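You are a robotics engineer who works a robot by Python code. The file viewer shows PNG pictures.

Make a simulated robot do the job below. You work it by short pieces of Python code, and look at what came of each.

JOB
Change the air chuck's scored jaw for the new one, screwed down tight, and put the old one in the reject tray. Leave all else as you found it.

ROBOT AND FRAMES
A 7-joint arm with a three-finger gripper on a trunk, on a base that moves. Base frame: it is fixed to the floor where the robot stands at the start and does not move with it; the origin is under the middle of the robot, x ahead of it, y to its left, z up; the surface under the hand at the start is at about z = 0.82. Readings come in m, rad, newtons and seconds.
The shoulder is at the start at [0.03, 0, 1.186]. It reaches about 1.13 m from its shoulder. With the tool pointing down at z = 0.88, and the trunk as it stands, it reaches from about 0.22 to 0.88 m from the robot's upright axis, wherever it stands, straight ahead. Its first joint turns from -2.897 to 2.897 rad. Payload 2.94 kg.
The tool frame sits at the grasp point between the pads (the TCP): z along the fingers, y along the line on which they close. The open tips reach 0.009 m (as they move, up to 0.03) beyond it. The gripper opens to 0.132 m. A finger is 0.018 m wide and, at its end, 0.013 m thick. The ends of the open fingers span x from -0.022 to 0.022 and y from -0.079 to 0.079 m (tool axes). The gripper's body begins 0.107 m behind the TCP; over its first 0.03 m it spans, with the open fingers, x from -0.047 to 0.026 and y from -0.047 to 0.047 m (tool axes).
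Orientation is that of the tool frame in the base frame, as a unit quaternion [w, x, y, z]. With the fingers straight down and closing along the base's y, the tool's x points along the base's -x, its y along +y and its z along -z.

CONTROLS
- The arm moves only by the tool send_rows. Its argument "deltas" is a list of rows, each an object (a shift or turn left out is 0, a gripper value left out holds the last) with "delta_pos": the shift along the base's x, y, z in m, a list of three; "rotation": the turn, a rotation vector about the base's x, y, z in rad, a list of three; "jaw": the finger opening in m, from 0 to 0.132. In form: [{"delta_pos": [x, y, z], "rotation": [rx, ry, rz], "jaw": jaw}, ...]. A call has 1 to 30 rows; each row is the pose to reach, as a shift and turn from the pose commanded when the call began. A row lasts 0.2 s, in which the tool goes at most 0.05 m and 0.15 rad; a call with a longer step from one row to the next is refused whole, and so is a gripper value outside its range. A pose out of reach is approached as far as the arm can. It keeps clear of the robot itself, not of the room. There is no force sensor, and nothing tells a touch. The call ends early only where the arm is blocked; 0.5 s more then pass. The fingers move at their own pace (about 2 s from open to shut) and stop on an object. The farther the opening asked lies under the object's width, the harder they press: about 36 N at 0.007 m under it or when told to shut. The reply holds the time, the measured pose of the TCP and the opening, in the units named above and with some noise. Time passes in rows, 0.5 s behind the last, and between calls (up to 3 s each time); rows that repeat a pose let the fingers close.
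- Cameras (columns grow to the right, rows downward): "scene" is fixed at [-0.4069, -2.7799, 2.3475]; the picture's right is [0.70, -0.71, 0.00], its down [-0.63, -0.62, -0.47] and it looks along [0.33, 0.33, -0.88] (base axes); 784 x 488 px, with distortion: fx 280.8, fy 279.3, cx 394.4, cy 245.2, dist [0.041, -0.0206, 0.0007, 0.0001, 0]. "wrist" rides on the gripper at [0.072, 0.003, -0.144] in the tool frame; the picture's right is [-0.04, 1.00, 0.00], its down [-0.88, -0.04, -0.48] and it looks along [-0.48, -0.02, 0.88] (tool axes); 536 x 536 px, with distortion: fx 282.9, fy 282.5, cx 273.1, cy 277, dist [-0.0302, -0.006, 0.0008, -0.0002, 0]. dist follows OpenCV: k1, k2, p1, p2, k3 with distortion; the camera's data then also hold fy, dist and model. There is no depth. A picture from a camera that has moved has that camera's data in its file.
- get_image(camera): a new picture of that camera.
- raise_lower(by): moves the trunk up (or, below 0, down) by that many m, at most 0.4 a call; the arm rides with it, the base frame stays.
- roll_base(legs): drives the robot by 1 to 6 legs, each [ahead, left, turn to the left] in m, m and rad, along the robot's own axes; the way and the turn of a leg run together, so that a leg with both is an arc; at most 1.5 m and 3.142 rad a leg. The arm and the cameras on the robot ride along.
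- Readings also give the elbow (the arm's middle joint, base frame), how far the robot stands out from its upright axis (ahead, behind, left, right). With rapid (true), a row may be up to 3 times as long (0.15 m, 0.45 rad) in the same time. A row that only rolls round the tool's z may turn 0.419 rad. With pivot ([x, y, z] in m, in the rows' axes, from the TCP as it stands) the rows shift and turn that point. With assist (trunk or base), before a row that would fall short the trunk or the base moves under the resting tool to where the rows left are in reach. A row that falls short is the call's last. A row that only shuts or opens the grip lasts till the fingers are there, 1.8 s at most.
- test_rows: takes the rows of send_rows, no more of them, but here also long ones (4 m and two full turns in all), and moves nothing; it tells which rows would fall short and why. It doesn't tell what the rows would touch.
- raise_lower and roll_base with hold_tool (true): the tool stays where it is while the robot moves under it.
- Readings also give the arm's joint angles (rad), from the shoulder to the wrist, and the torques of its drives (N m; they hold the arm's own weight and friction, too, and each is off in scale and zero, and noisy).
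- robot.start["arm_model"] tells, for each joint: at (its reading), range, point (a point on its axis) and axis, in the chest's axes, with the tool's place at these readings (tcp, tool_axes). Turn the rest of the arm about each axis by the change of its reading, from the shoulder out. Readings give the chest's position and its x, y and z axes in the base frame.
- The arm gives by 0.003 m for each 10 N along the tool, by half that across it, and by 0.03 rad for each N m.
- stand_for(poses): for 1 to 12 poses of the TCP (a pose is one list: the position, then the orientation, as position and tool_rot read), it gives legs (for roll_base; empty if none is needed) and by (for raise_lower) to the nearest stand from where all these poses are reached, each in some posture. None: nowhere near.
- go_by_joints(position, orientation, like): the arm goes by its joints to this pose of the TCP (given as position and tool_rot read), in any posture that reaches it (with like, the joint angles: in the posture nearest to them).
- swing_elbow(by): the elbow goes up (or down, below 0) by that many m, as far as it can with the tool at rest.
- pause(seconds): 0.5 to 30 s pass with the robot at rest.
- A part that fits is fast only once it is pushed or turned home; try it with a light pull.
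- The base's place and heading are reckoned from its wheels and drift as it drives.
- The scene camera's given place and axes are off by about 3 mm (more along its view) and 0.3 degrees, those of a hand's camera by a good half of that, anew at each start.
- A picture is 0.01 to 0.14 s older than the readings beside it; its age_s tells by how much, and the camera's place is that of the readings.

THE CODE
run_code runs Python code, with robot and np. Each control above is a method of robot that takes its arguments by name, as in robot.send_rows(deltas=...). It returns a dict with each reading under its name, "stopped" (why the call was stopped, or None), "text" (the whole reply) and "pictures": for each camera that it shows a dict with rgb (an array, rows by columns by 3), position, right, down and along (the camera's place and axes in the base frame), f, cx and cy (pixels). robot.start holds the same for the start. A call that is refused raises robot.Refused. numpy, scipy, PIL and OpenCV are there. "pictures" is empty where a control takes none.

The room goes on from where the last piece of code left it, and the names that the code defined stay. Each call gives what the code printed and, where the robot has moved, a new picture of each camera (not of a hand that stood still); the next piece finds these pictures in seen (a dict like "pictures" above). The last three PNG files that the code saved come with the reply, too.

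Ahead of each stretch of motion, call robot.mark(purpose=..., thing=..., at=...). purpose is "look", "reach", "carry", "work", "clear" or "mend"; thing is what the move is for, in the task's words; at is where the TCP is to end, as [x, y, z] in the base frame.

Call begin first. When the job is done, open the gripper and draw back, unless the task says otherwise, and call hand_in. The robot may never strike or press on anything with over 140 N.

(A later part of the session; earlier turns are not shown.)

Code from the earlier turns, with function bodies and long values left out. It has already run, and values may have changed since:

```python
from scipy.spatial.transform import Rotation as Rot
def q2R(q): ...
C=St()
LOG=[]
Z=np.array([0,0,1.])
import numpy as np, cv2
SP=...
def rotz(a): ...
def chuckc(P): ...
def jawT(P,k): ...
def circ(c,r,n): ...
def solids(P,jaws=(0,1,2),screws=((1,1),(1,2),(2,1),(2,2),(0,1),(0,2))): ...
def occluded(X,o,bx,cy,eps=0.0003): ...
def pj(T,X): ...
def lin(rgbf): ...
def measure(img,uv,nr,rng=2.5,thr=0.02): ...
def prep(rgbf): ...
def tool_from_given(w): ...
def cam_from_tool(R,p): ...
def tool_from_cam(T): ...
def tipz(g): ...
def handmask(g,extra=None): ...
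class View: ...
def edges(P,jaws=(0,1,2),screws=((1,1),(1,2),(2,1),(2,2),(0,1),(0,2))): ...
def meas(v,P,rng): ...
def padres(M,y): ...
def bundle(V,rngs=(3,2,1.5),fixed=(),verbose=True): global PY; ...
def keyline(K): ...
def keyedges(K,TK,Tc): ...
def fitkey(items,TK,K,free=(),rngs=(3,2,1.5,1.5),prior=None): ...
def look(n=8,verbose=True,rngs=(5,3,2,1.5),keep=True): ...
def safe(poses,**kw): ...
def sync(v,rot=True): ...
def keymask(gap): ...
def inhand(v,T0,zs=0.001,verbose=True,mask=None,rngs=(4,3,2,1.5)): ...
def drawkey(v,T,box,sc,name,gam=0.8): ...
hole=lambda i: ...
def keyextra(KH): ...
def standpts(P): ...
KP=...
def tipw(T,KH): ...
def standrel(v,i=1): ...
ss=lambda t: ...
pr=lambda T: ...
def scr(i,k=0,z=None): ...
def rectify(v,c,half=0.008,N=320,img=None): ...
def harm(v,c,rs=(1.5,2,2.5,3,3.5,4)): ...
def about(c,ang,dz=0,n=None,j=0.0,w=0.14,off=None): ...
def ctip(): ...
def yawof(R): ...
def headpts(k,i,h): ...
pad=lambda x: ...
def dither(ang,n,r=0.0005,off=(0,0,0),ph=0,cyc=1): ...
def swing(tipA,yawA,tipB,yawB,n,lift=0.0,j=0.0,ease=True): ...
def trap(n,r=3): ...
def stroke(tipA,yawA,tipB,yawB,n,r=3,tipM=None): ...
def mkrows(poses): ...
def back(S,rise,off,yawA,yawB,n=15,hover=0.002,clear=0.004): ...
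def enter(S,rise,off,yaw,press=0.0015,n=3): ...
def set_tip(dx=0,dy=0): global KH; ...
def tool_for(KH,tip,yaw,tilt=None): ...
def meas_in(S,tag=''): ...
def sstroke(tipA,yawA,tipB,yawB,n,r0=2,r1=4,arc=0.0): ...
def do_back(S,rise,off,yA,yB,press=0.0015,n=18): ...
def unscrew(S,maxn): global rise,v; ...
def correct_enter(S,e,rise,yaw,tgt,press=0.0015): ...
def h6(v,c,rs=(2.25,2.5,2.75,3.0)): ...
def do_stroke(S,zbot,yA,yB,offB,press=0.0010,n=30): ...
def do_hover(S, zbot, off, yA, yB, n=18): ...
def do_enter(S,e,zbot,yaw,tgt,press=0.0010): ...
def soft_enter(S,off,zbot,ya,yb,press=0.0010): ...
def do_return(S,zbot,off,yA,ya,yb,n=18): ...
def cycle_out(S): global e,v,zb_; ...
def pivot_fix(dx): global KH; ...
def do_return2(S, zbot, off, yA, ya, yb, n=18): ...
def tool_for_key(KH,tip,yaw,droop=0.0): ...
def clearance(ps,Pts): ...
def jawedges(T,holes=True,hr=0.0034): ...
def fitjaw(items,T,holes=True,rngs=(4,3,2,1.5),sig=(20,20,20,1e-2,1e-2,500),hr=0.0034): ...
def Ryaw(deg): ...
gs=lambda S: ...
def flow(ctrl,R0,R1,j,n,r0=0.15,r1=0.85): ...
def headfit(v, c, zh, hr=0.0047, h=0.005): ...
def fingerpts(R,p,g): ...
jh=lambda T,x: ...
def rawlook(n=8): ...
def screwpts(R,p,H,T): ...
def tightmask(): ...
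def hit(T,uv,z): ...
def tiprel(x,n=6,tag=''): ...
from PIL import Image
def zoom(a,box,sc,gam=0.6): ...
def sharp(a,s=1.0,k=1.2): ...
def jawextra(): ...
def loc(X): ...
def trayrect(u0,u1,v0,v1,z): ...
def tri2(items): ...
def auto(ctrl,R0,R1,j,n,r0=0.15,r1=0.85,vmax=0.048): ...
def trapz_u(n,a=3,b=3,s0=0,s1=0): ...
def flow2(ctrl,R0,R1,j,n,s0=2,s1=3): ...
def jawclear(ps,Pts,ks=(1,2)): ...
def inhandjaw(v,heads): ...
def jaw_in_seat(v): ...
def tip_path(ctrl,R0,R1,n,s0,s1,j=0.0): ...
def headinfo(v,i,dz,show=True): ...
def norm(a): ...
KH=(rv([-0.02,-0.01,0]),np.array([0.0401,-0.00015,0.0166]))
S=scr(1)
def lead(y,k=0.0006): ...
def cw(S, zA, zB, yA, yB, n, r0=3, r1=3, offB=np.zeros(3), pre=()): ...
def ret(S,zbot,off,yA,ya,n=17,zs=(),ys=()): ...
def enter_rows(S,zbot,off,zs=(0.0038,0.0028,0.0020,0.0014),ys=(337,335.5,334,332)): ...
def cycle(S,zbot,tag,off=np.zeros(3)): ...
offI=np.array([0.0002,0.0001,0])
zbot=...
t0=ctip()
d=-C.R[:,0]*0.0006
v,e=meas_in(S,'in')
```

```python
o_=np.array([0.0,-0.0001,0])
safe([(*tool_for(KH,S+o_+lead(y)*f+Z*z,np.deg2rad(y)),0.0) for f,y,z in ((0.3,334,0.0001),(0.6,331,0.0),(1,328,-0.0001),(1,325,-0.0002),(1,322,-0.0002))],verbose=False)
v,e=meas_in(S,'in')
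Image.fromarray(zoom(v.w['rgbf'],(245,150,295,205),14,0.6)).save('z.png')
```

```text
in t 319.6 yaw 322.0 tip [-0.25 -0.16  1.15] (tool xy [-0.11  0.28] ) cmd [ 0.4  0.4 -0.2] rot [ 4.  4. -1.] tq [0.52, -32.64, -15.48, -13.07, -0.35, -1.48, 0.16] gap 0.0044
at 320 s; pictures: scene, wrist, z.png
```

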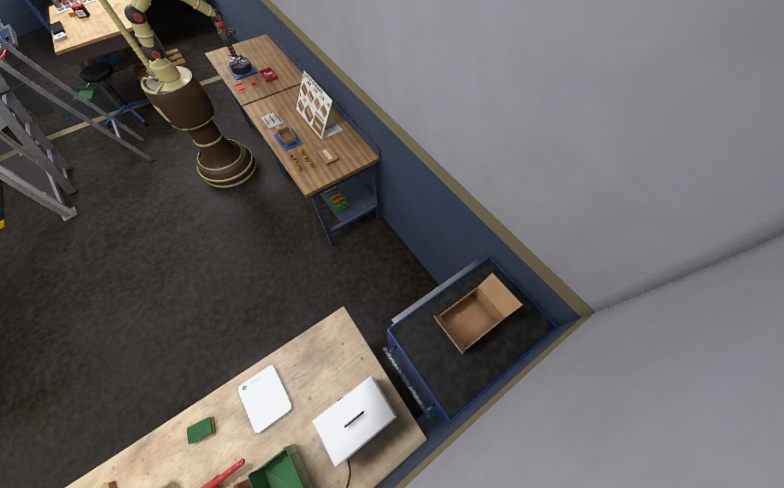

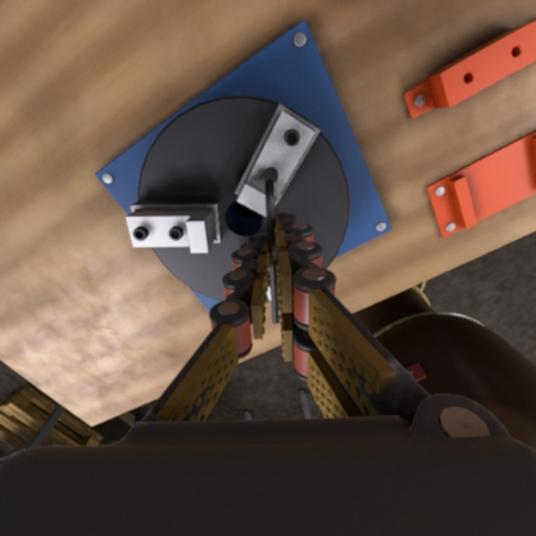

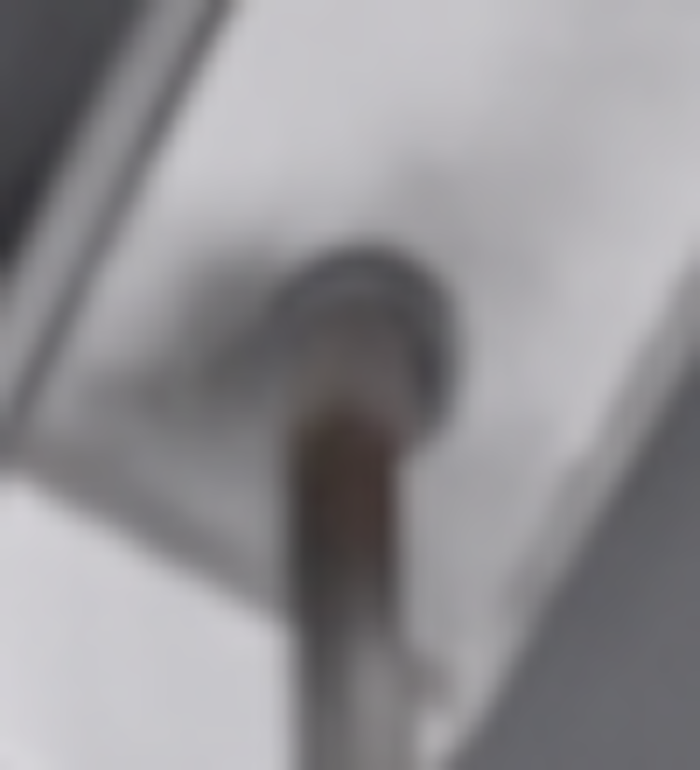

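```python
safe([(*tool_for(KH,S+lead(y)+Z*z,np.deg2rad(y)),0.0) for y,z in zip(np.linspace(317,267,10),np.linspace(-0.0004,-0.0008,10))],verbose=False)
v,e=meas_in(S,'in')
Image.fromarray(zoom(v.w['rgbf'],(245,150,295,205),14,0.6)).save('z.png')
```

```text
in t 322.0 yaw 267.1 tip [0.27 0.34 1.1 ] (tool xy [-0.36 -0.25] ) cmd [ 0.6 -0.  -0.8] rot [6. 2. 1.] tq [1.09, -34.53, -15.27, -11.49, -0.65, 0.03, 0.11] gap 0.0044
at 322 s; pictures: scene, wrist, z.png
```

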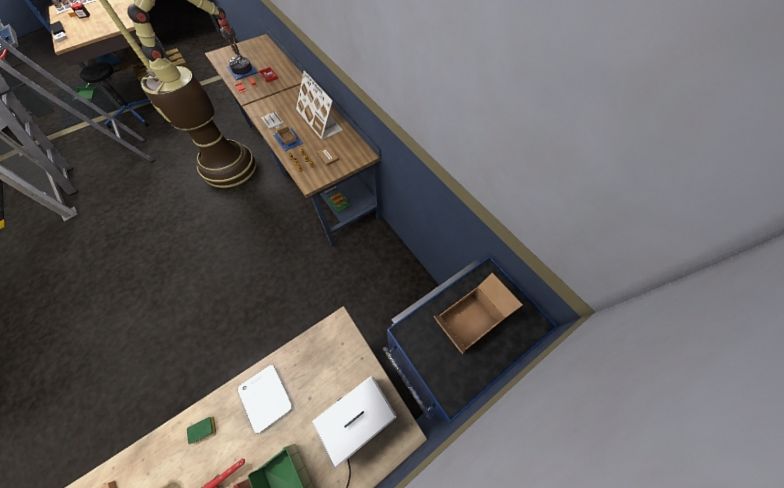

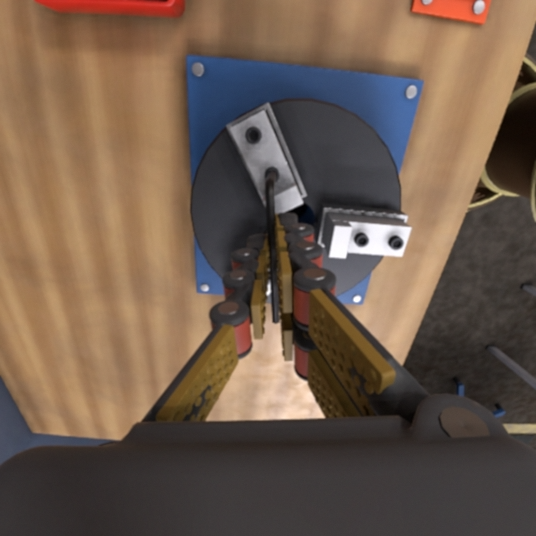

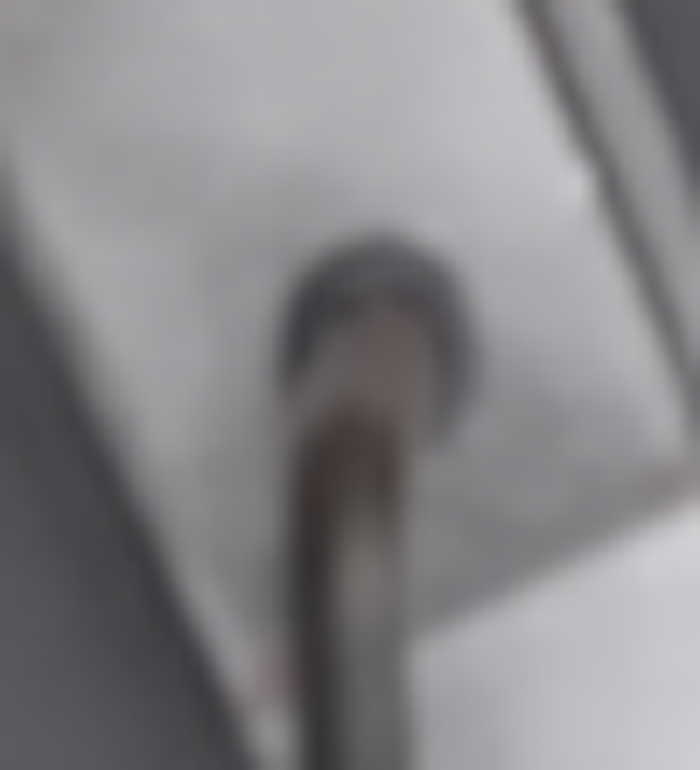

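```python
robot.mark(purpose='mend',thing='hex key in the inner screw',at=[float(x) for x in tool_for(KH,S+Z*zbot,np.deg2rad(275))[0]])
def tap(S,ztop,y0,y1,o,zend):
    seq=[(ztop+0.0004,y0),(ztop+0.0008,(y0+y1)/2),(ztop+0.0004,y1),(ztop-0.0010,y1),(zend,y1)]
    safe([(*tool_for(KH,S+o+Z*z,np.deg2rad(y)),0.0) for z,y in seq],verbose=False)
    return meas_in(S,'tap')
v,e=tap(S,0.0021,267,275,np.array([0.0,0.0,0]),-0.0003)
Image.fromarray(zoom(v.w['rgbf'],(245,150,295,205),14,0.6)).save('z.png')
```

```text
tap t 323.1 yaw 275.3 tip [-0.14 -0.71  2.07] (tool xy [0.7  0.21] ) cmd [ 0.   0.  -0.3] rot [-2.  2.  4.] tq [-0.84, -32.72, -14.06, -10.53, 0.03, 0.21, 0.23] gap 0.0044
at 323 s; pictures: scene, wrist, z.png
```

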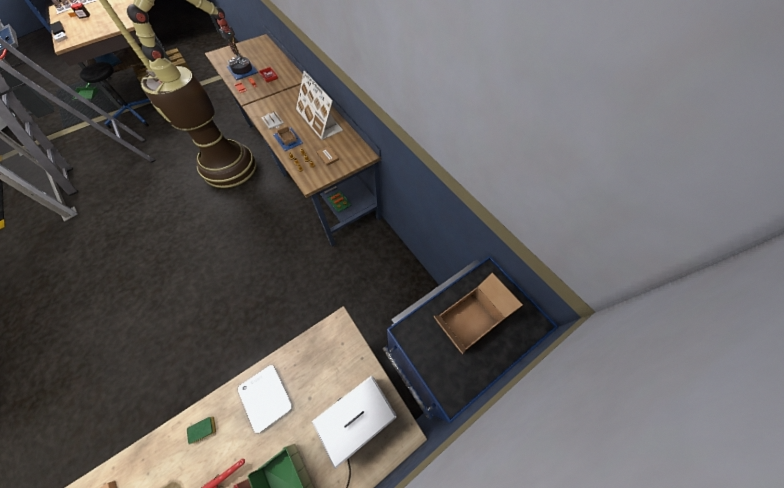

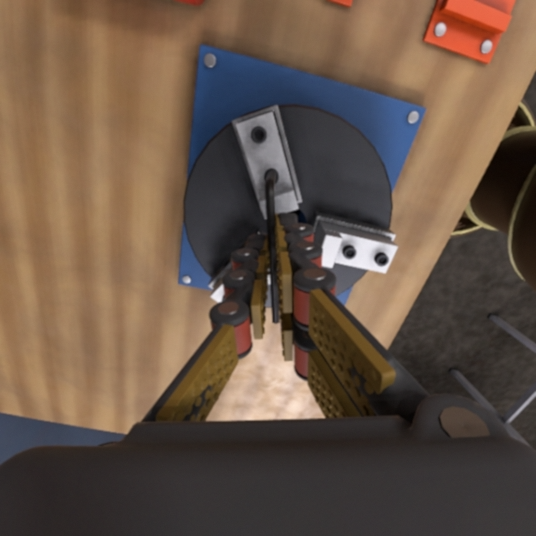

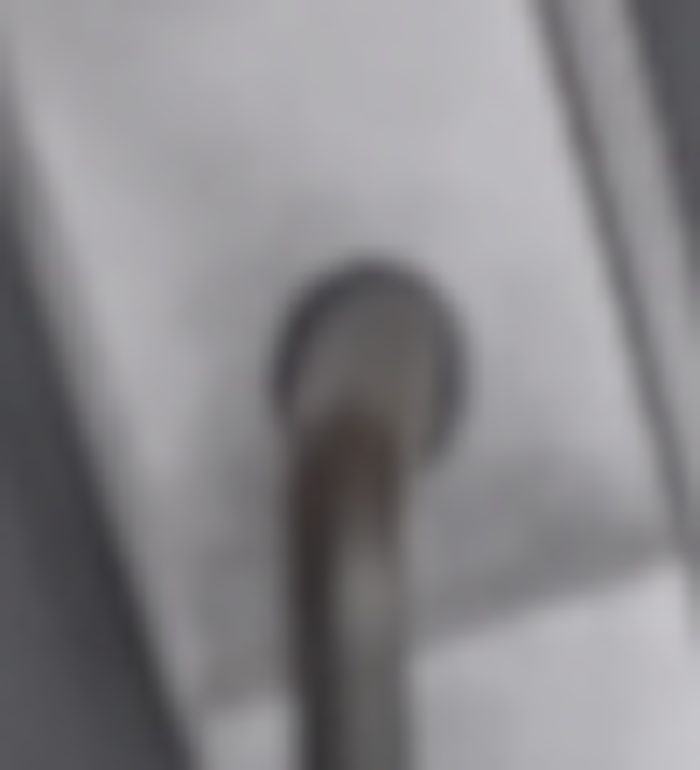

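```python
def centre_hover(S,ztop,y,e,tgt_tool=(-0.00025,0.0001)):
    R=Ryaw(y); tg=(R@np.r_[tgt_tool,0])[:2]
    o=ctip()-S; z0=o[2]; o[2]=0; o2=o.copy(); o2[:2]+=(tg-e[:2])*0.9
    safe([(*tool_for(KH,S+oo+Z*z,np.deg2rad(y)),0.0) for oo,z in ((o,ztop+0.0006),(o2,ztop+0.0012),(o2,ztop+0.0009))],verbose=False)
    return meas_in(S,'hover')
def press(S,ztop,y,e,tgt_tool=(-0.00025,0.0001),dy=0,depth=0.0024):
    R=Ryaw(y); tg=(R@np.r_[tgt_tool,0])[:2]
    o=ctip()-S; o[2]=0; d=tg-e[:2]
    if np.linalg.norm(d)>0.0002: o[:2]+=d*0.85
    safe([(*tool_for(KH,S+o+Z*(ztop+z),np.deg2rad(y+dy*f)),0.0) for z,f in ((0.0006,0),(-0.0003,0.3),(-0.0013,0.7),(-depth,1))],verbose=False)
    return meas_in(S,'press')
v,e=centre_hover(S,0.0021,275,e)
Image.fromarray(zoom(v.w['rgbf'],(245,150,295,205),14,0.6)).save('z.png')
```

```text
hover t 323.8 yaw 275.2 tip [-0.81  0.84  3.33] (tool xy [-0.92  0.74] ) cmd [0.  0.9 3. ] rot [3. 3. 4.] tq [-1.18, -36.8, -16.33, -12.95, -0.07, 0.17, 0.25] gap 0.0044
at 324 s; pictures: scene, wrist, z.png
```

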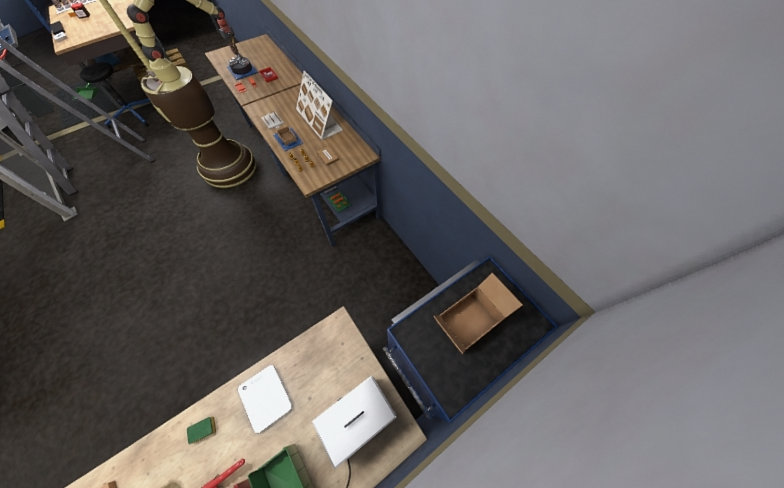

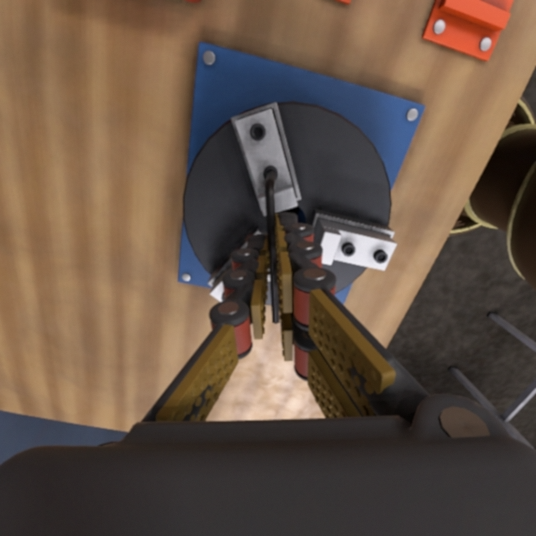

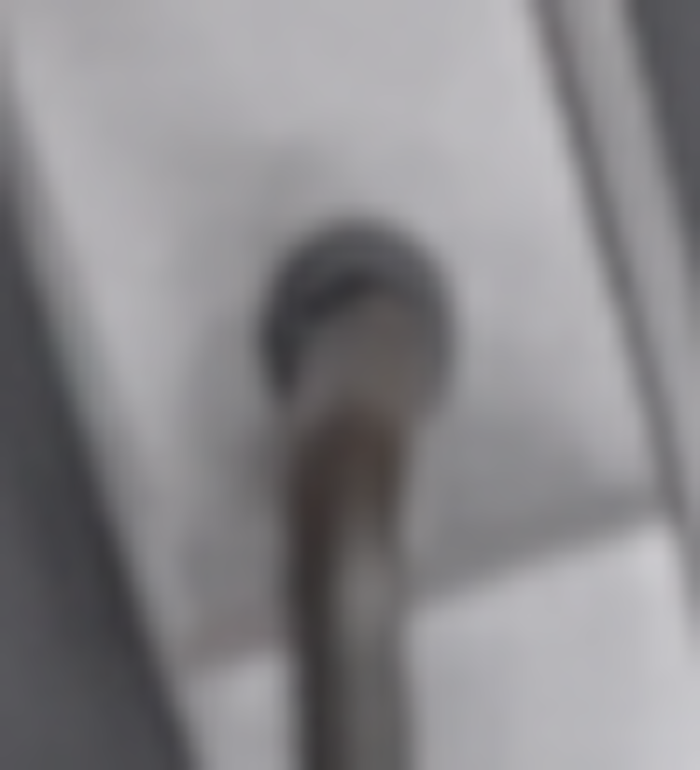

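```python
set_tip(0.0003,0.00035); print((KH[1]+KH[0][:,2]*KP['Ls'])*1e3)
e=tipw(v.T,KH)-S; print(e*1e3)
o=ctip()-S; o[2]=0; o[:2]+=(np.zeros(2)-e[:2])*0.6
safe([(*tool_for(KH,S+o+Z*z,np.deg2rad(275)),0.0) for z in (0.0026,0.0021)],verbose=False)
v,e=meas_in(S,'low hover')
if np.linalg.norm(e[:2])<0.0006:
    v,e=press(S,0.0015,275,e,(-0.0001,0.0),depth=0.0018)
Image.fromarray(zoom(v.w['rgbf'],(245,150,295,205),14,0.6)).save('z.png')
```

```text
[40.0715  0.857  49.4401]
[-1.1308  0.5112  3.3432]
low hover t 324.3 yaw 275.2 tip [ 0.22 -0.08  2.8 ] (tool xy [ 0.09 -0.2 ] ) cmd [0.4 0.2 2.1] rot [3. 4. 4.] tq [-0.65, -37.54, -16.26, -12.38, -0.03, -0.06, 0.24] gap 0.0044
press t 325.3 yaw 275.2 tip [-0.25  0.16  0.84] (tool xy [-0.18  0.24] ) cmd [ 0.2  0.4 -0.3] rot [-3.  4.  3.] tq [-0.66, -32.28, -14.87, -11.99, -0.09, -0.57, 0.12] gap 0.0044
at 325 s; pictures: scene, wrist, z.png
```

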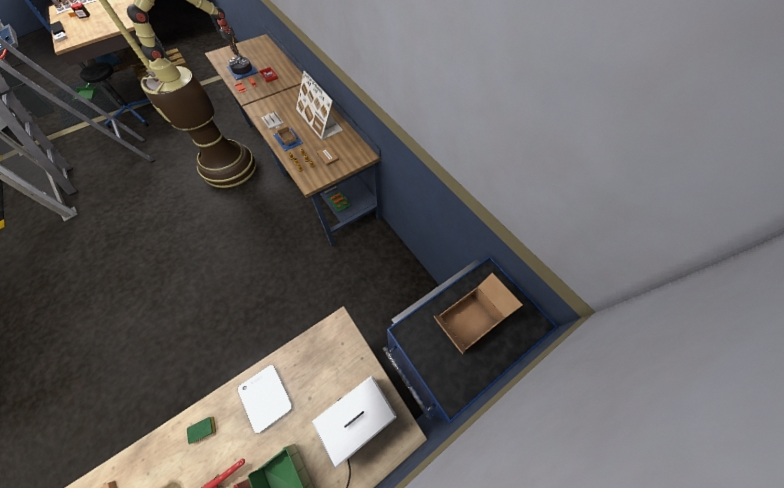

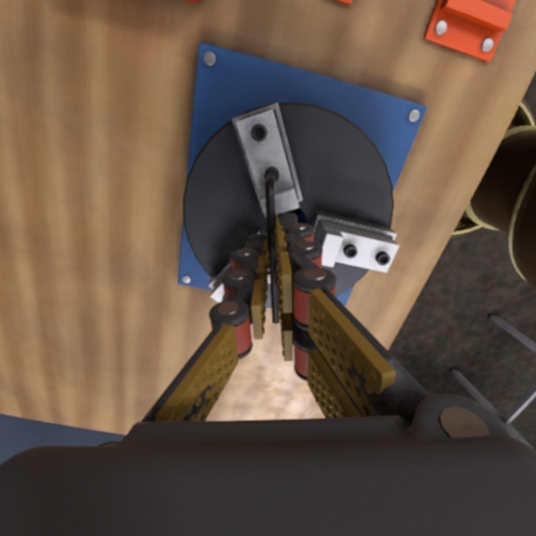

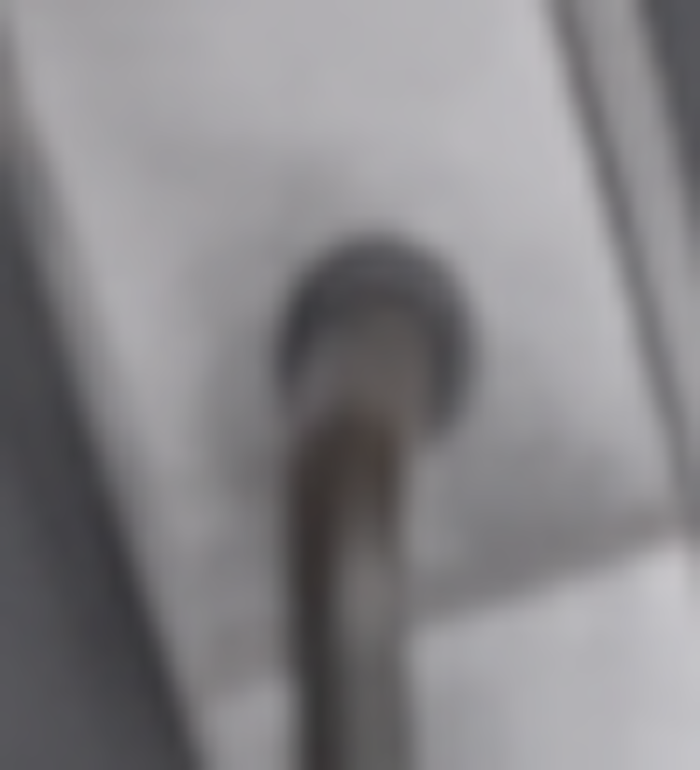

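```python
robot.mark(purpose='work',thing='inner screw of the new jaw',at=[float(x) for x in tool_for(KH,S-Z*0.002,np.deg2rad(30))[0]])
safe(cw(S,-0.0005,-0.0014,275,30,24),rapid=True,verbose=False)
v,e=meas_in(S,'end4')
Image.fromarray(zoom(v.w['rgbf'],(245,150,295,205),14,0.6)).save('z.png')
```

```text
end4 t 330.4 yaw 30.3 tip [-0.01 -0.17 -1.74] (tool xy [-0.1   0.15] ) cmd [-0.3  0.5 -1.4] rot [ 3. -2.  5.] tq [0.03, -32.08, -14.9, -10.65, 0.02, 0.84, 0.11] gap 0.0044
at 330 s; pictures: scene, wrist, z.png
```

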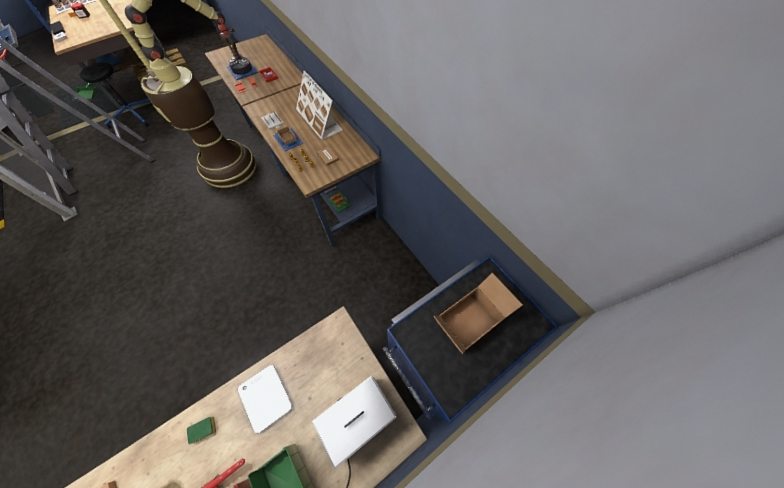

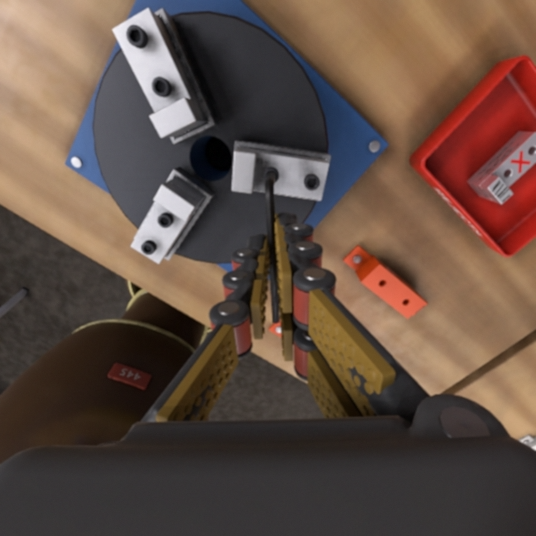

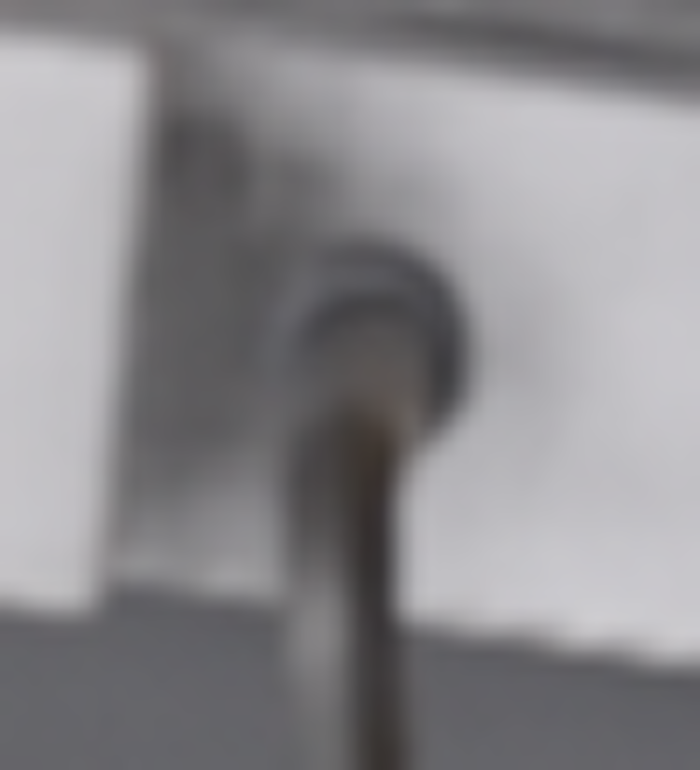

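```python
zbot=-0.0021
def reenter(S,zbot,off=np.zeros(3),y=335.5):
    safe(ret(S,zbot,off,yawof(C.R),y+1,zs=(0.0056,0.0047,0.0043),ys=(y+1,y+0.5,y+0.5)),rapid=True,verbose=False)
    v,e=meas_in(S,'hover')
    if np.linalg.norm(e[:2])>0.0005:
        o=ctip()-S; o[:2]-=e[:2]*0.8
        safe([(*tool_for(KH,S+o-Z*0.0002,np.deg2rad(y+0.5)),0.0)],verbose=False); v,e=meas_in(S,'hover2')
    o=ctip()-S; o[2]=0
    if np.linalg.norm(e[:2])>0.0002: o[:2]-=e[:2]*0.7
    safe([(*tool_for(KH,S+o+Z*(zbot+z),np.deg2rad(y+d)),0.0) for z,d in ((0.0035,0.5),(0.0027,0),(0.0019,-0.5),(0.0012,-1.5))],verbose=False)
    v,e=meas_in(S,'in'); return v,e,e[2]<zbot+0.0019
v,e,ok=reenter(S,zbot); print(ok)
```

```text
hover t 335.1 yaw 336.3 tip [0.07 0.29 1.45] (tool xy [-0.06 -0.29] ) cmd [0.  0.  2.2] rot [2. 6. 6.] tq [-0.22, -33.58, -15.96, -12.39, 0.18, 0.13, 0.15] gap 0.0044
in t 336.1 yaw 334.4 tip [-0.56 -0.32 -1.43] (tool xy [-0.36  0.53] ) cmd [-0.1 -0.2 -0.9] rot [0. 4. 7.] tq [-1.14, -33.85, -15.23, -11.39, -0.03, 0.15, 0.21] gap 0.0044
True
at 336 s; pictures: scene, wrist
```

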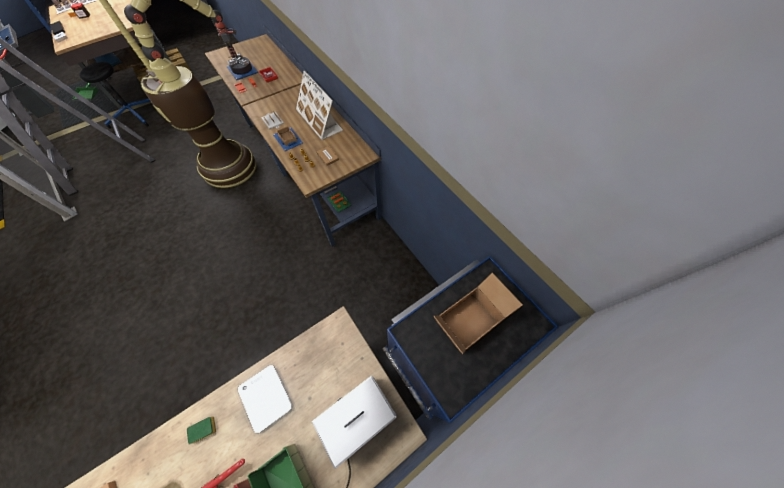

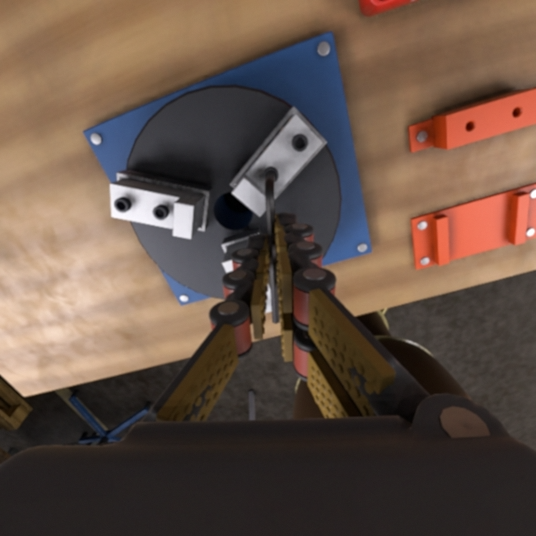

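```python
def keyend(v):
    # column of the long arm's far end in the wrist picture
    g=v.w['rgbf'].mean(-1); row=g[312:320,262:290].mean(0); return row
def state(S,tag,vis=True):
    o=C.last; er=Rot.from_matrix(q2R(o['tool_rot'])@C.R.T).as_rotvec()
    if vis:
        v=look(4,verbose=False,keep=False); e=tipw(v.T,KH)-S; et=v.tool[0].T@e
        print(tag,'t',o['time_s'],'cmd yaw %.1f'%yawof(C.R),'ez %.0f / %.0f'%(er[2]*1e3,v.er[2]*1e3),'t7',o['joint torques'][6],'gap',o['finger_gap'],'tip tool',(et[:2]*1e3).round(2),'z %.2f'%(e[2]*1e3),'t2',o['joint torques'][1])
        return v,e,o['joint torques'][6]
def pull(S,zb,dy,n=2,press=0.0007):
    y0=yawof(C.R)
    safe([(*tool_for(KH,S+lead(y)+Z*(zb-press),np.deg2rad(y)),0.0) for y in y0-dy*np.arange(1,n+1)/n],verbose=False)
safe(cw(S,zbot-0.0006,zbot-0.0009,334,224,12),rapid=True,verbose=False)
zb=zbot-0.0003
v,e,t7=state(S,'a')
while t7<0.33 and yawof(C.R)>45 and np.linalg.norm(e[:2])<0.0011 and C.last['finger_gap']<0.0052:
    zb-=0.00003; pull(S,zb,12); v,e,t7=state(S,'p')
Image.fromarray(zoom(v.w['rgbf'],(235,150,310,335),6,0.6)).save('z.png')
```

```text
a t 338.7 cmd yaw 224.0 ez 1 / 0 t7 0.11 gap 0.0044 tip tool [-0.15 -0.34] z -2.01 t2 -41.41
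p t 339.5 cmd yaw 212.0 ez -2 / -3 t7 0.11 gap 0.0044 tip tool [-0.07 -0.68] z -1.95 t2 -40.92
p t 340.5 cmd yaw 200.0 ez -1 / -3 t7 0.12 gap 0.0044 tip tool [-0.12 -0.86] z -1.88 t2 -38.66
p t 341.3 cmd yaw 188.0 ez -4 / -3 t7 -0.03 gap 0.0044 tip tool [-0.14 -0.93] z -1.93 t2 -39.57
p t 342.0 cmd yaw 176.0 ez -2 / -1 t7 0.06 gap 0.0044 tip tool [-0.12 -0.89] z -2.06 t2 -37.77
p t 342.7 cmd yaw 164.0 ez 2 / 0 t7 0.01 gap 0.0044 tip tool [-0.21 -0.88] z -2.26 t2 -38.51
p t 343.4 cmd yaw 152.0 ez 4 / 5 t7 0.18 gap 0.0044 tip tool [-0.22 -0.8 ] z -2.49 t2 -37.8
p t 344.2 cmd yaw 140.0 ez 4 / 6 t7 0.05 gap 0.0044 tip tool [-0.23 -0.75] z -2.64 t2 -37.33
p t 345.2 cmd yaw 128.0 ez -2 / -1 t7 0.15 gap 0.0044 tip tool [-0.19 -0.72] z -2.64 t2 -38.06
p t 345.9 cmd yaw 116.0 ez -0 / 1 t7 0.08 gap 0.0044 tip tool [-0.16 -0.6 ] z -2.65 t2 -38.24
p t 346.8 cmd yaw 104.0 ez -6 / -6 t7 -0.04 gap 0.0044 tip tool [-0.13 -0.91] z -2.46 t2 -36.39
p t 347.5 cmd yaw 92.0 ez 5 / 5 t7 0.11 gap 0.0044 tip tool [-0.22 -0.78] z -2.55 t2 -35.57
p t 348.2 cmd yaw 80.0 ez 3 / 3 t7 0.21 gap 0.0044 tip tool [-0.23  0.02] z -2.60 t2 -36.31
p t 349.0 cmd yaw 68.0 ez 4 / 1 t7 0.12 gap 0.0044 tip tool [-0.24 -0.24] z -2.58 t2 -36.08
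p t 350.0 cmd yaw 56.0 ez 1 / 1 t7 0.28 gap 0.0044 tip tool [-0.23  0.03] z -2.75 t2 -32.18
p t 350.7 cmd yaw 44.0 ez 7 / 6 t7 0.17 gap 0.0044 tip tool [-0.28  0.16] z -2.80 t2 -32.14
at 351 s; pictures: scene, wrist, z.png
```

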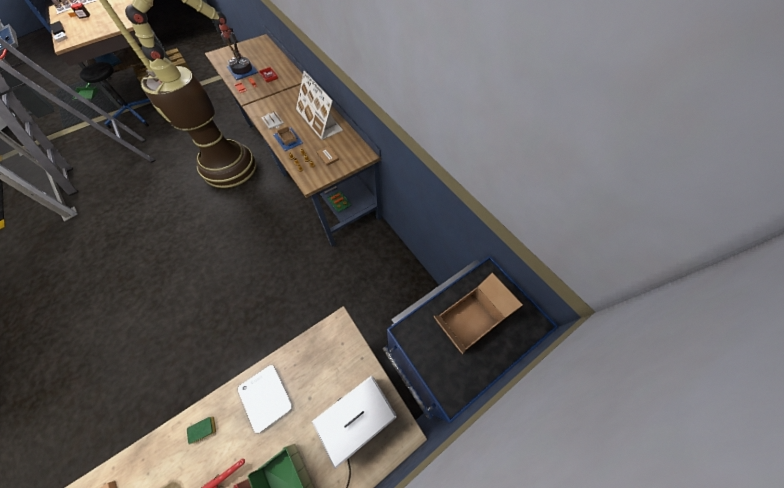

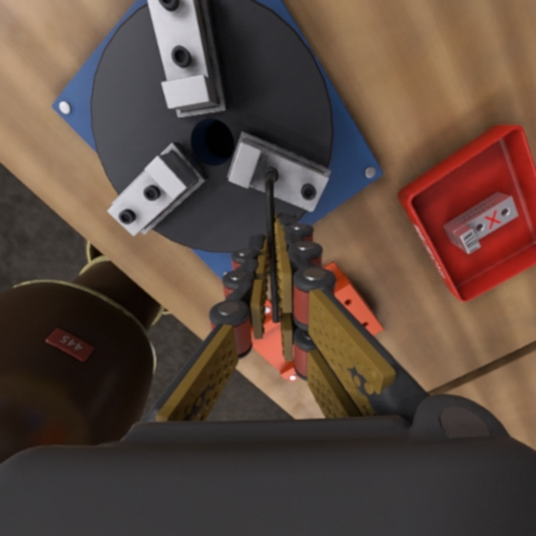

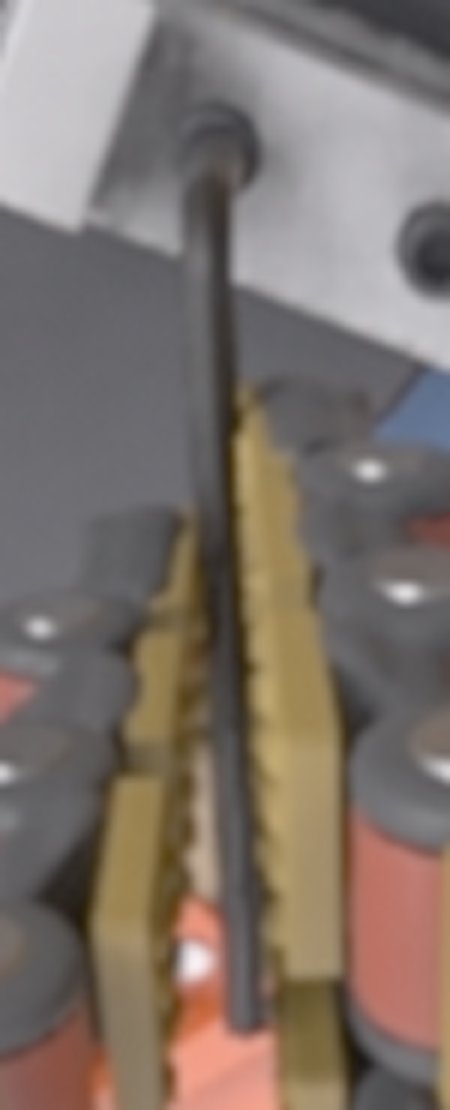

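```python
print(C.last["joints allow a turn about the tool's z of"])
while t7<0.36 and yawof(C.R)>15 and np.linalg.norm(e[:2])<0.0012 and C.last['finger_gap']<0.0052:
    zb-=0.00003; pull(S,zb,12); v,e,t7=state(S,'p')
Image.fromarray(zoom(v.w['rgbf'],(235,150,310,335),6,0.6)).save('z.png')
```

```text
[0.698, -5.236]
p t 351.5 cmd yaw 32.0 ez 7 / 7 t7 0.15 gap 0.0044 tip tool [-0.22  0.84] z -2.89 t2 -33.27
p t 352.3 cmd yaw 20.0 ez 7 / 8 t7 0.28 gap 0.0044 tip tool [-0.27  0.88] z -2.99 t2 -32.93
p t 353.0 cmd yaw 8.0 ez 5 / 3 t7 0.31 gap 0.0044 tip tool [-0.29  1.05] z -2.96 t2 -31.3
at 353 s; pictures: scene, wrist, z.png
```

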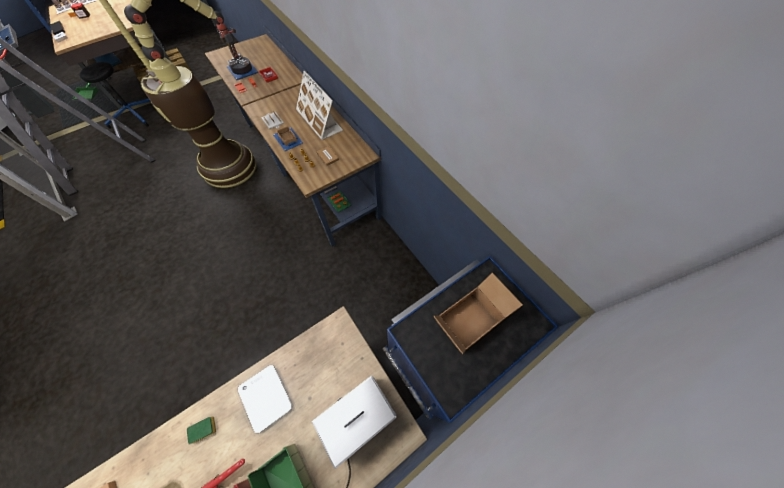

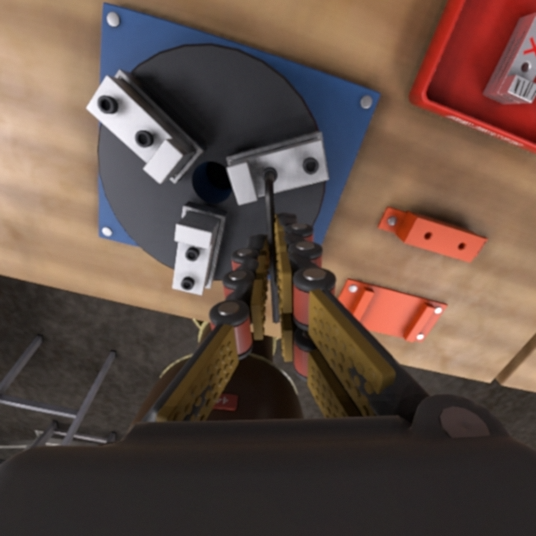

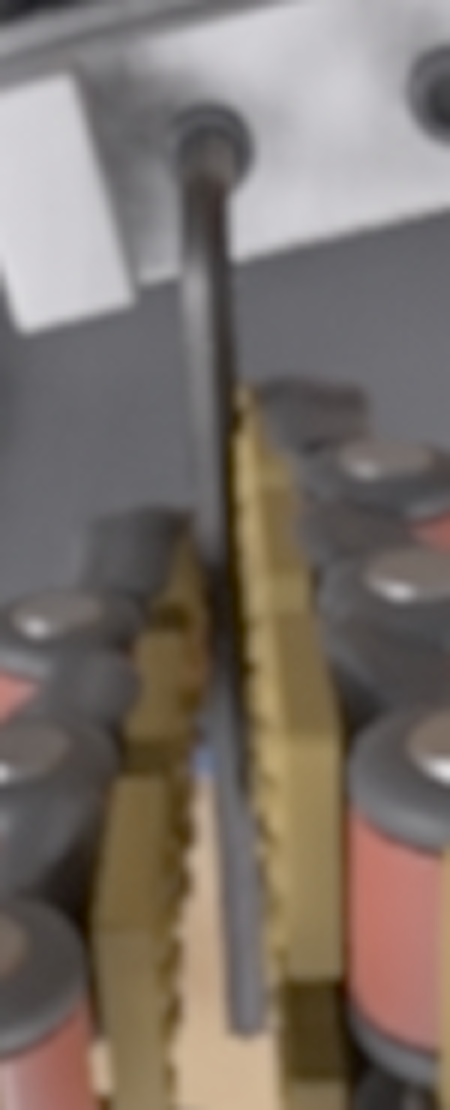

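```python
zbot=-0.0030
def reenter(S,zbot,off=np.zeros(3),y=335.5,n=17):
    safe(ret(S,zbot,off,yawof(C.R),y+1,n=n,zs=(0.0056,0.0049,0.0046),ys=(y+1,y+0.5,y+0.5)),rapid=True,verbose=False)
    v,e=meas_in(S,'hover')
    if np.linalg.norm(e[:2])>0.00055:
        o=ctip()-S; o[:2]-=e[:2]*0.8
        safe([(*tool_for(KH,S+o-Z*0.0003,np.deg2rad(y+0.5)),0.0)],verbose=False); v,e=meas_in(S,'hover2')
    o=ctip()-S; o[2]=0
    if np.linalg.norm(e[:2])>0.0002: o[:2]-=e[:2]*0.6
    safe([(*tool_for(KH,S+o+Z*(zbot+z),np.deg2rad(y+d)),0.0) for z,d in ((0.0036,0.5),(0.0027,0),(0.0019,-0.5),(0.0012,-1.5))],verbose=False)
    v,e=meas_in(S,'in'); return v,e,e[2]<zbot+0.0019
v,e,ok=reenter(S,zbot,np.array([0.0002,0.0003,0]),253,14); print(ok)
```

```text
hover t 357.1 yaw 253.7 tip [-0.52 -0.52  2.13] (tool xy [0.64 0.36] ) cmd [0.2 0.3 1.6] rot [2. 4. 3.] tq [-0.23, -38.17, -16.37, -12.72, 0.17, -0.08, 0.17] gap 0.0044
hover2 t 357.6 yaw 253.7 tip [0.36 0.11 2.44] (tool xy [-0.21 -0.31] ) cmd [0.6 0.7 1.3] rot [2. 4. 3.] tq [-1.11, -37.36, -16.73, -13.15, -0.03, 0.08, 0.2] gap 0.0044
in t 358.9 yaw 251.6 tip [-0.31  0.49 -1.19] (tool xy [-0.37  0.44] ) cmd [ 0.4  0.6 -1.8] rot [-0.  5.  2.] tq [-1.46, -37.8, -16.17, -13.0, 0.13, -0.09, 0.19] gap 0.0044
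True
at 359 s; pictures: scene, wrist
```

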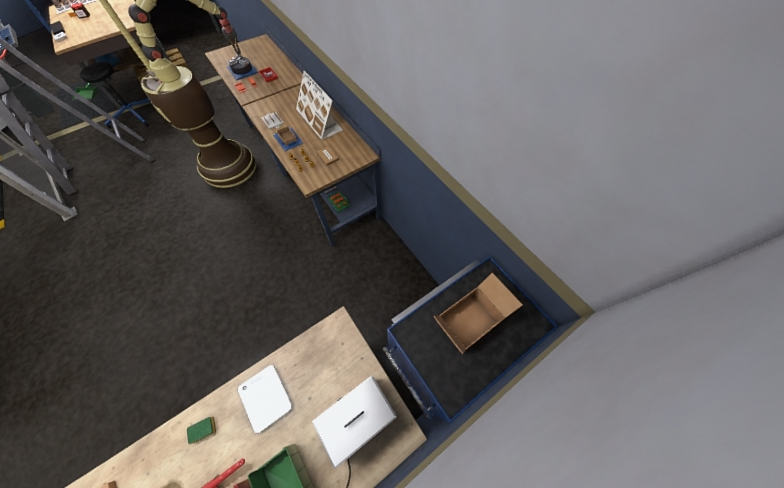

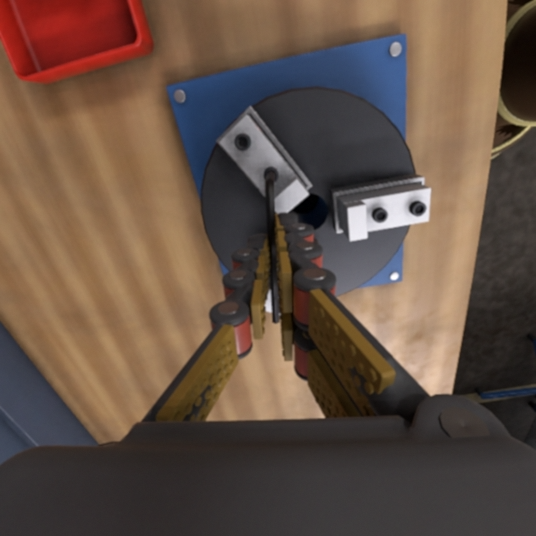

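```python
BIAS=np.array([0.0002,0.0005,0])
def pull(S,zb,dy,n=2,press=0.0008):
    y0=yawof(C.R)
    safe([(*tool_for(KH,S+BIAS+lead(y,0.0005)+Z*(zb-press),np.deg2rad(y)),0.0) for y in y0-dy*np.arange(1,n+1)/n],verbose=False)
zb=zbot; pull(S,zb,6); v,e,t7=state(S,'seat'); HV=[v]
while e[2]<zb+0.0012 and t7<0.33 and yawof(C.R)>130 and np.linalg.norm(e[:2])<0.0012 and C.last['finger_gap']<0.0052:
    zb-=0.00003; pull(S,zb,12); v,e,t7=state(S,'p'); HV.append(v)
Image.fromarray(np.hstack([zoom(x.w['rgbf'],(245,150,300,335),6,0.6) for x in HV[-3:]])).save('z.png')
```

```text
seat t 359.7 cmd yaw 245.5 ez 9 / 10 t7 0.36 gap 0.0044 tip tool [-0.37  0.83] z -2.03 t2 -35.82
at 360 s; pictures: scene, wrist, z.png
```

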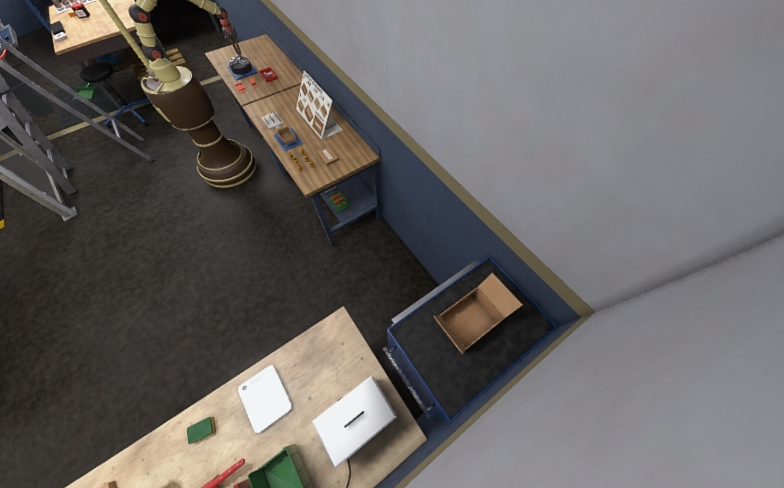

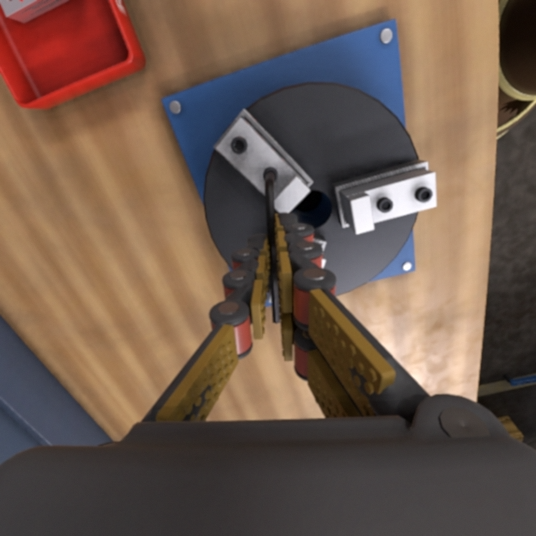

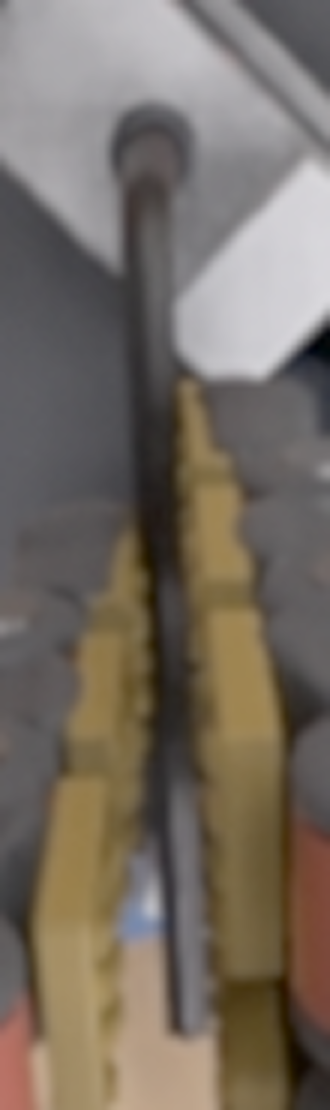

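```python
pull(S,zb,5,n=1); v,e,t7=state(S,'p'); HV.append(v); print(C.last['joint torques'])
Image.fromarray(np.hstack([zoom(x.w['rgbf'],(245,150,300,335),6,0.6) for x in HV[-3:]])).save('z.png')
```

```text
p t 360.3 cmd yaw 240.5 ez 3 / 6 t7 0.31 gap 0.0044 tip tool [-0.33  0.96] z -2.09 t2 -36.35
[0.12, -36.35, -16.26, -13.63, 0.23, -1.84, 0.31]
at 360 s; pictures: scene, wrist, z.png
```

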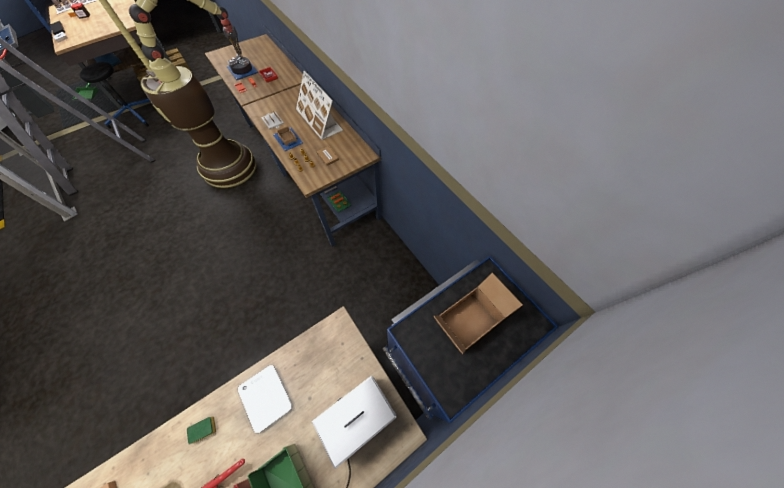

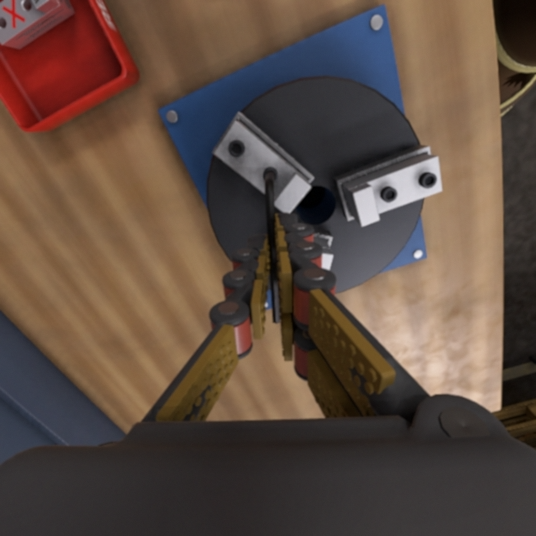

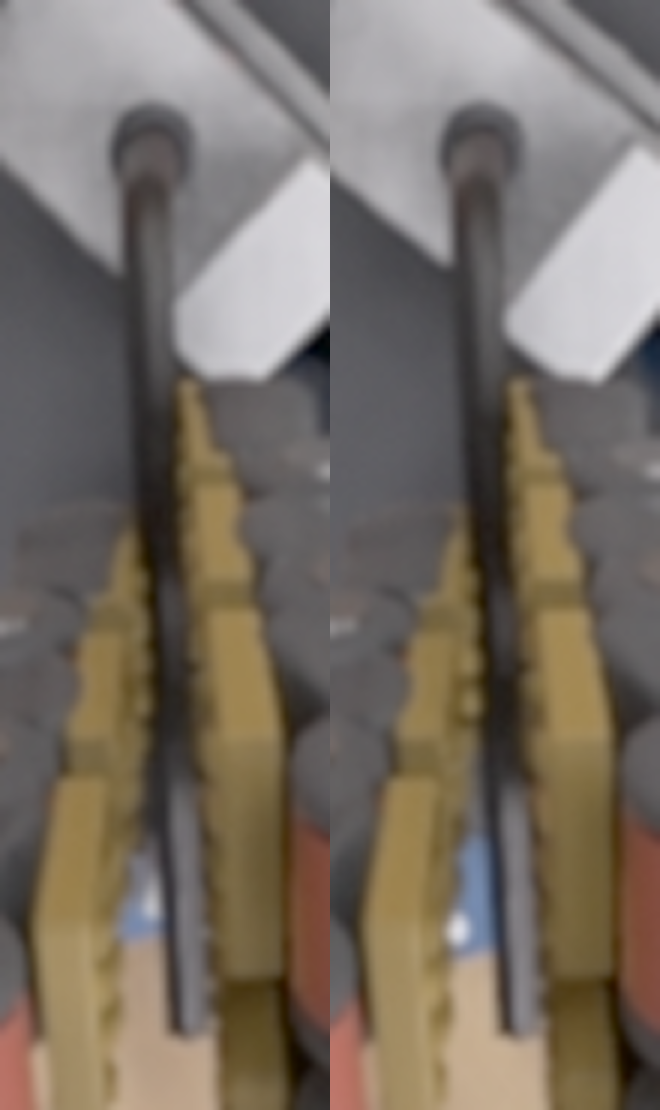

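```python
def pulls(S,zb,v,e,ymin,step=12,lim=0.20):
    global BIAS
    while yawof(C.R)-step>ymin:
        et=v.tool[0].T@e; BIAS=BIAS-v.tool[0][:,1]*et[1]*0.7; BIAS[2]=0
        nb=np.linalg.norm(BIAS); BIAS=BIAS*min(1,0.0013/nb)
        zb-=step/360*0.001; pull(S,zb,step); v,e,t7=state(S,'p'); HV.append(v)
        y_=(v.tool[0].T@e)[1]*1e3; res=t7-0.15-0.135*y_
        print('     resid %.2f'%res,'bias',(BIAS[:2]*1e3).round(1))
        if res>lim or t7>0.42 or abs(y_)>1.4 or C.last['finger_gap']>0.0052: break
    return zb,v,e
zb,v,e=pulls(S,zb,v,e,130)
Image.fromarray(np.hstack([zoom(x.w['rgbf'],(245,150,300,335),6,0.6) for x in HV[-3:]])).save('z.png')
```

```text
p t 361.0 cmd yaw 228.5 ez 14 / 10 t7 0.21 gap 0.0044 tip tool [-0.17  1.07] z -2.25 t2 -36.11
     resid -0.08 bias [0.8 0.2]
p t 361.8 cmd yaw 216.5 ez 12 / 9 t7 0.21 gap 0.0044 tip tool [-0.15  1.11] z -2.27 t2 -36.65
     resid -0.09 bias [ 1.3 -0.3]
p t 362.7 cmd yaw 204.5 ez 6 / 6 t7 0.3 gap 0.0044 tip tool [-0.25  1.04] z -2.23 t2 -38.05
     resid 0.01 bias [ 1.1 -0.6]
p t 363.5 cmd yaw 192.5 ez 6 / 5 t7 0.31 gap 0.0044 tip tool [-0.26  1.03] z -2.21 t2 -38.15
     resid 0.02 bias [ 1.  -0.9]
p t 364.3 cmd yaw 180.5 ez 7 / 9 t7 0.34 gap 0.0044 tip tool [-0.25  1.1 ] z -2.27 t2 -39.68
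     resid 0.04 bias [ 0.8 -1. ]
p t 365.1 cmd yaw 168.5 ez 15 / 15 t7 0.38 gap 0.0044 tip tool [-0.3   0.91] z -2.30 t2 -39.33
     resid 0.11 bias [ 0.5 -1.2]
p t 365.9 cmd yaw 156.5 ez 11 / 14 t7 0.46 gap 0.0044 tip tool [-0.35  0.77] z -2.31 t2 -37.22
     resid 0.21 bias [ 0.3 -1.3]
at 366 s; pictures: scene, wrist, z.png
```

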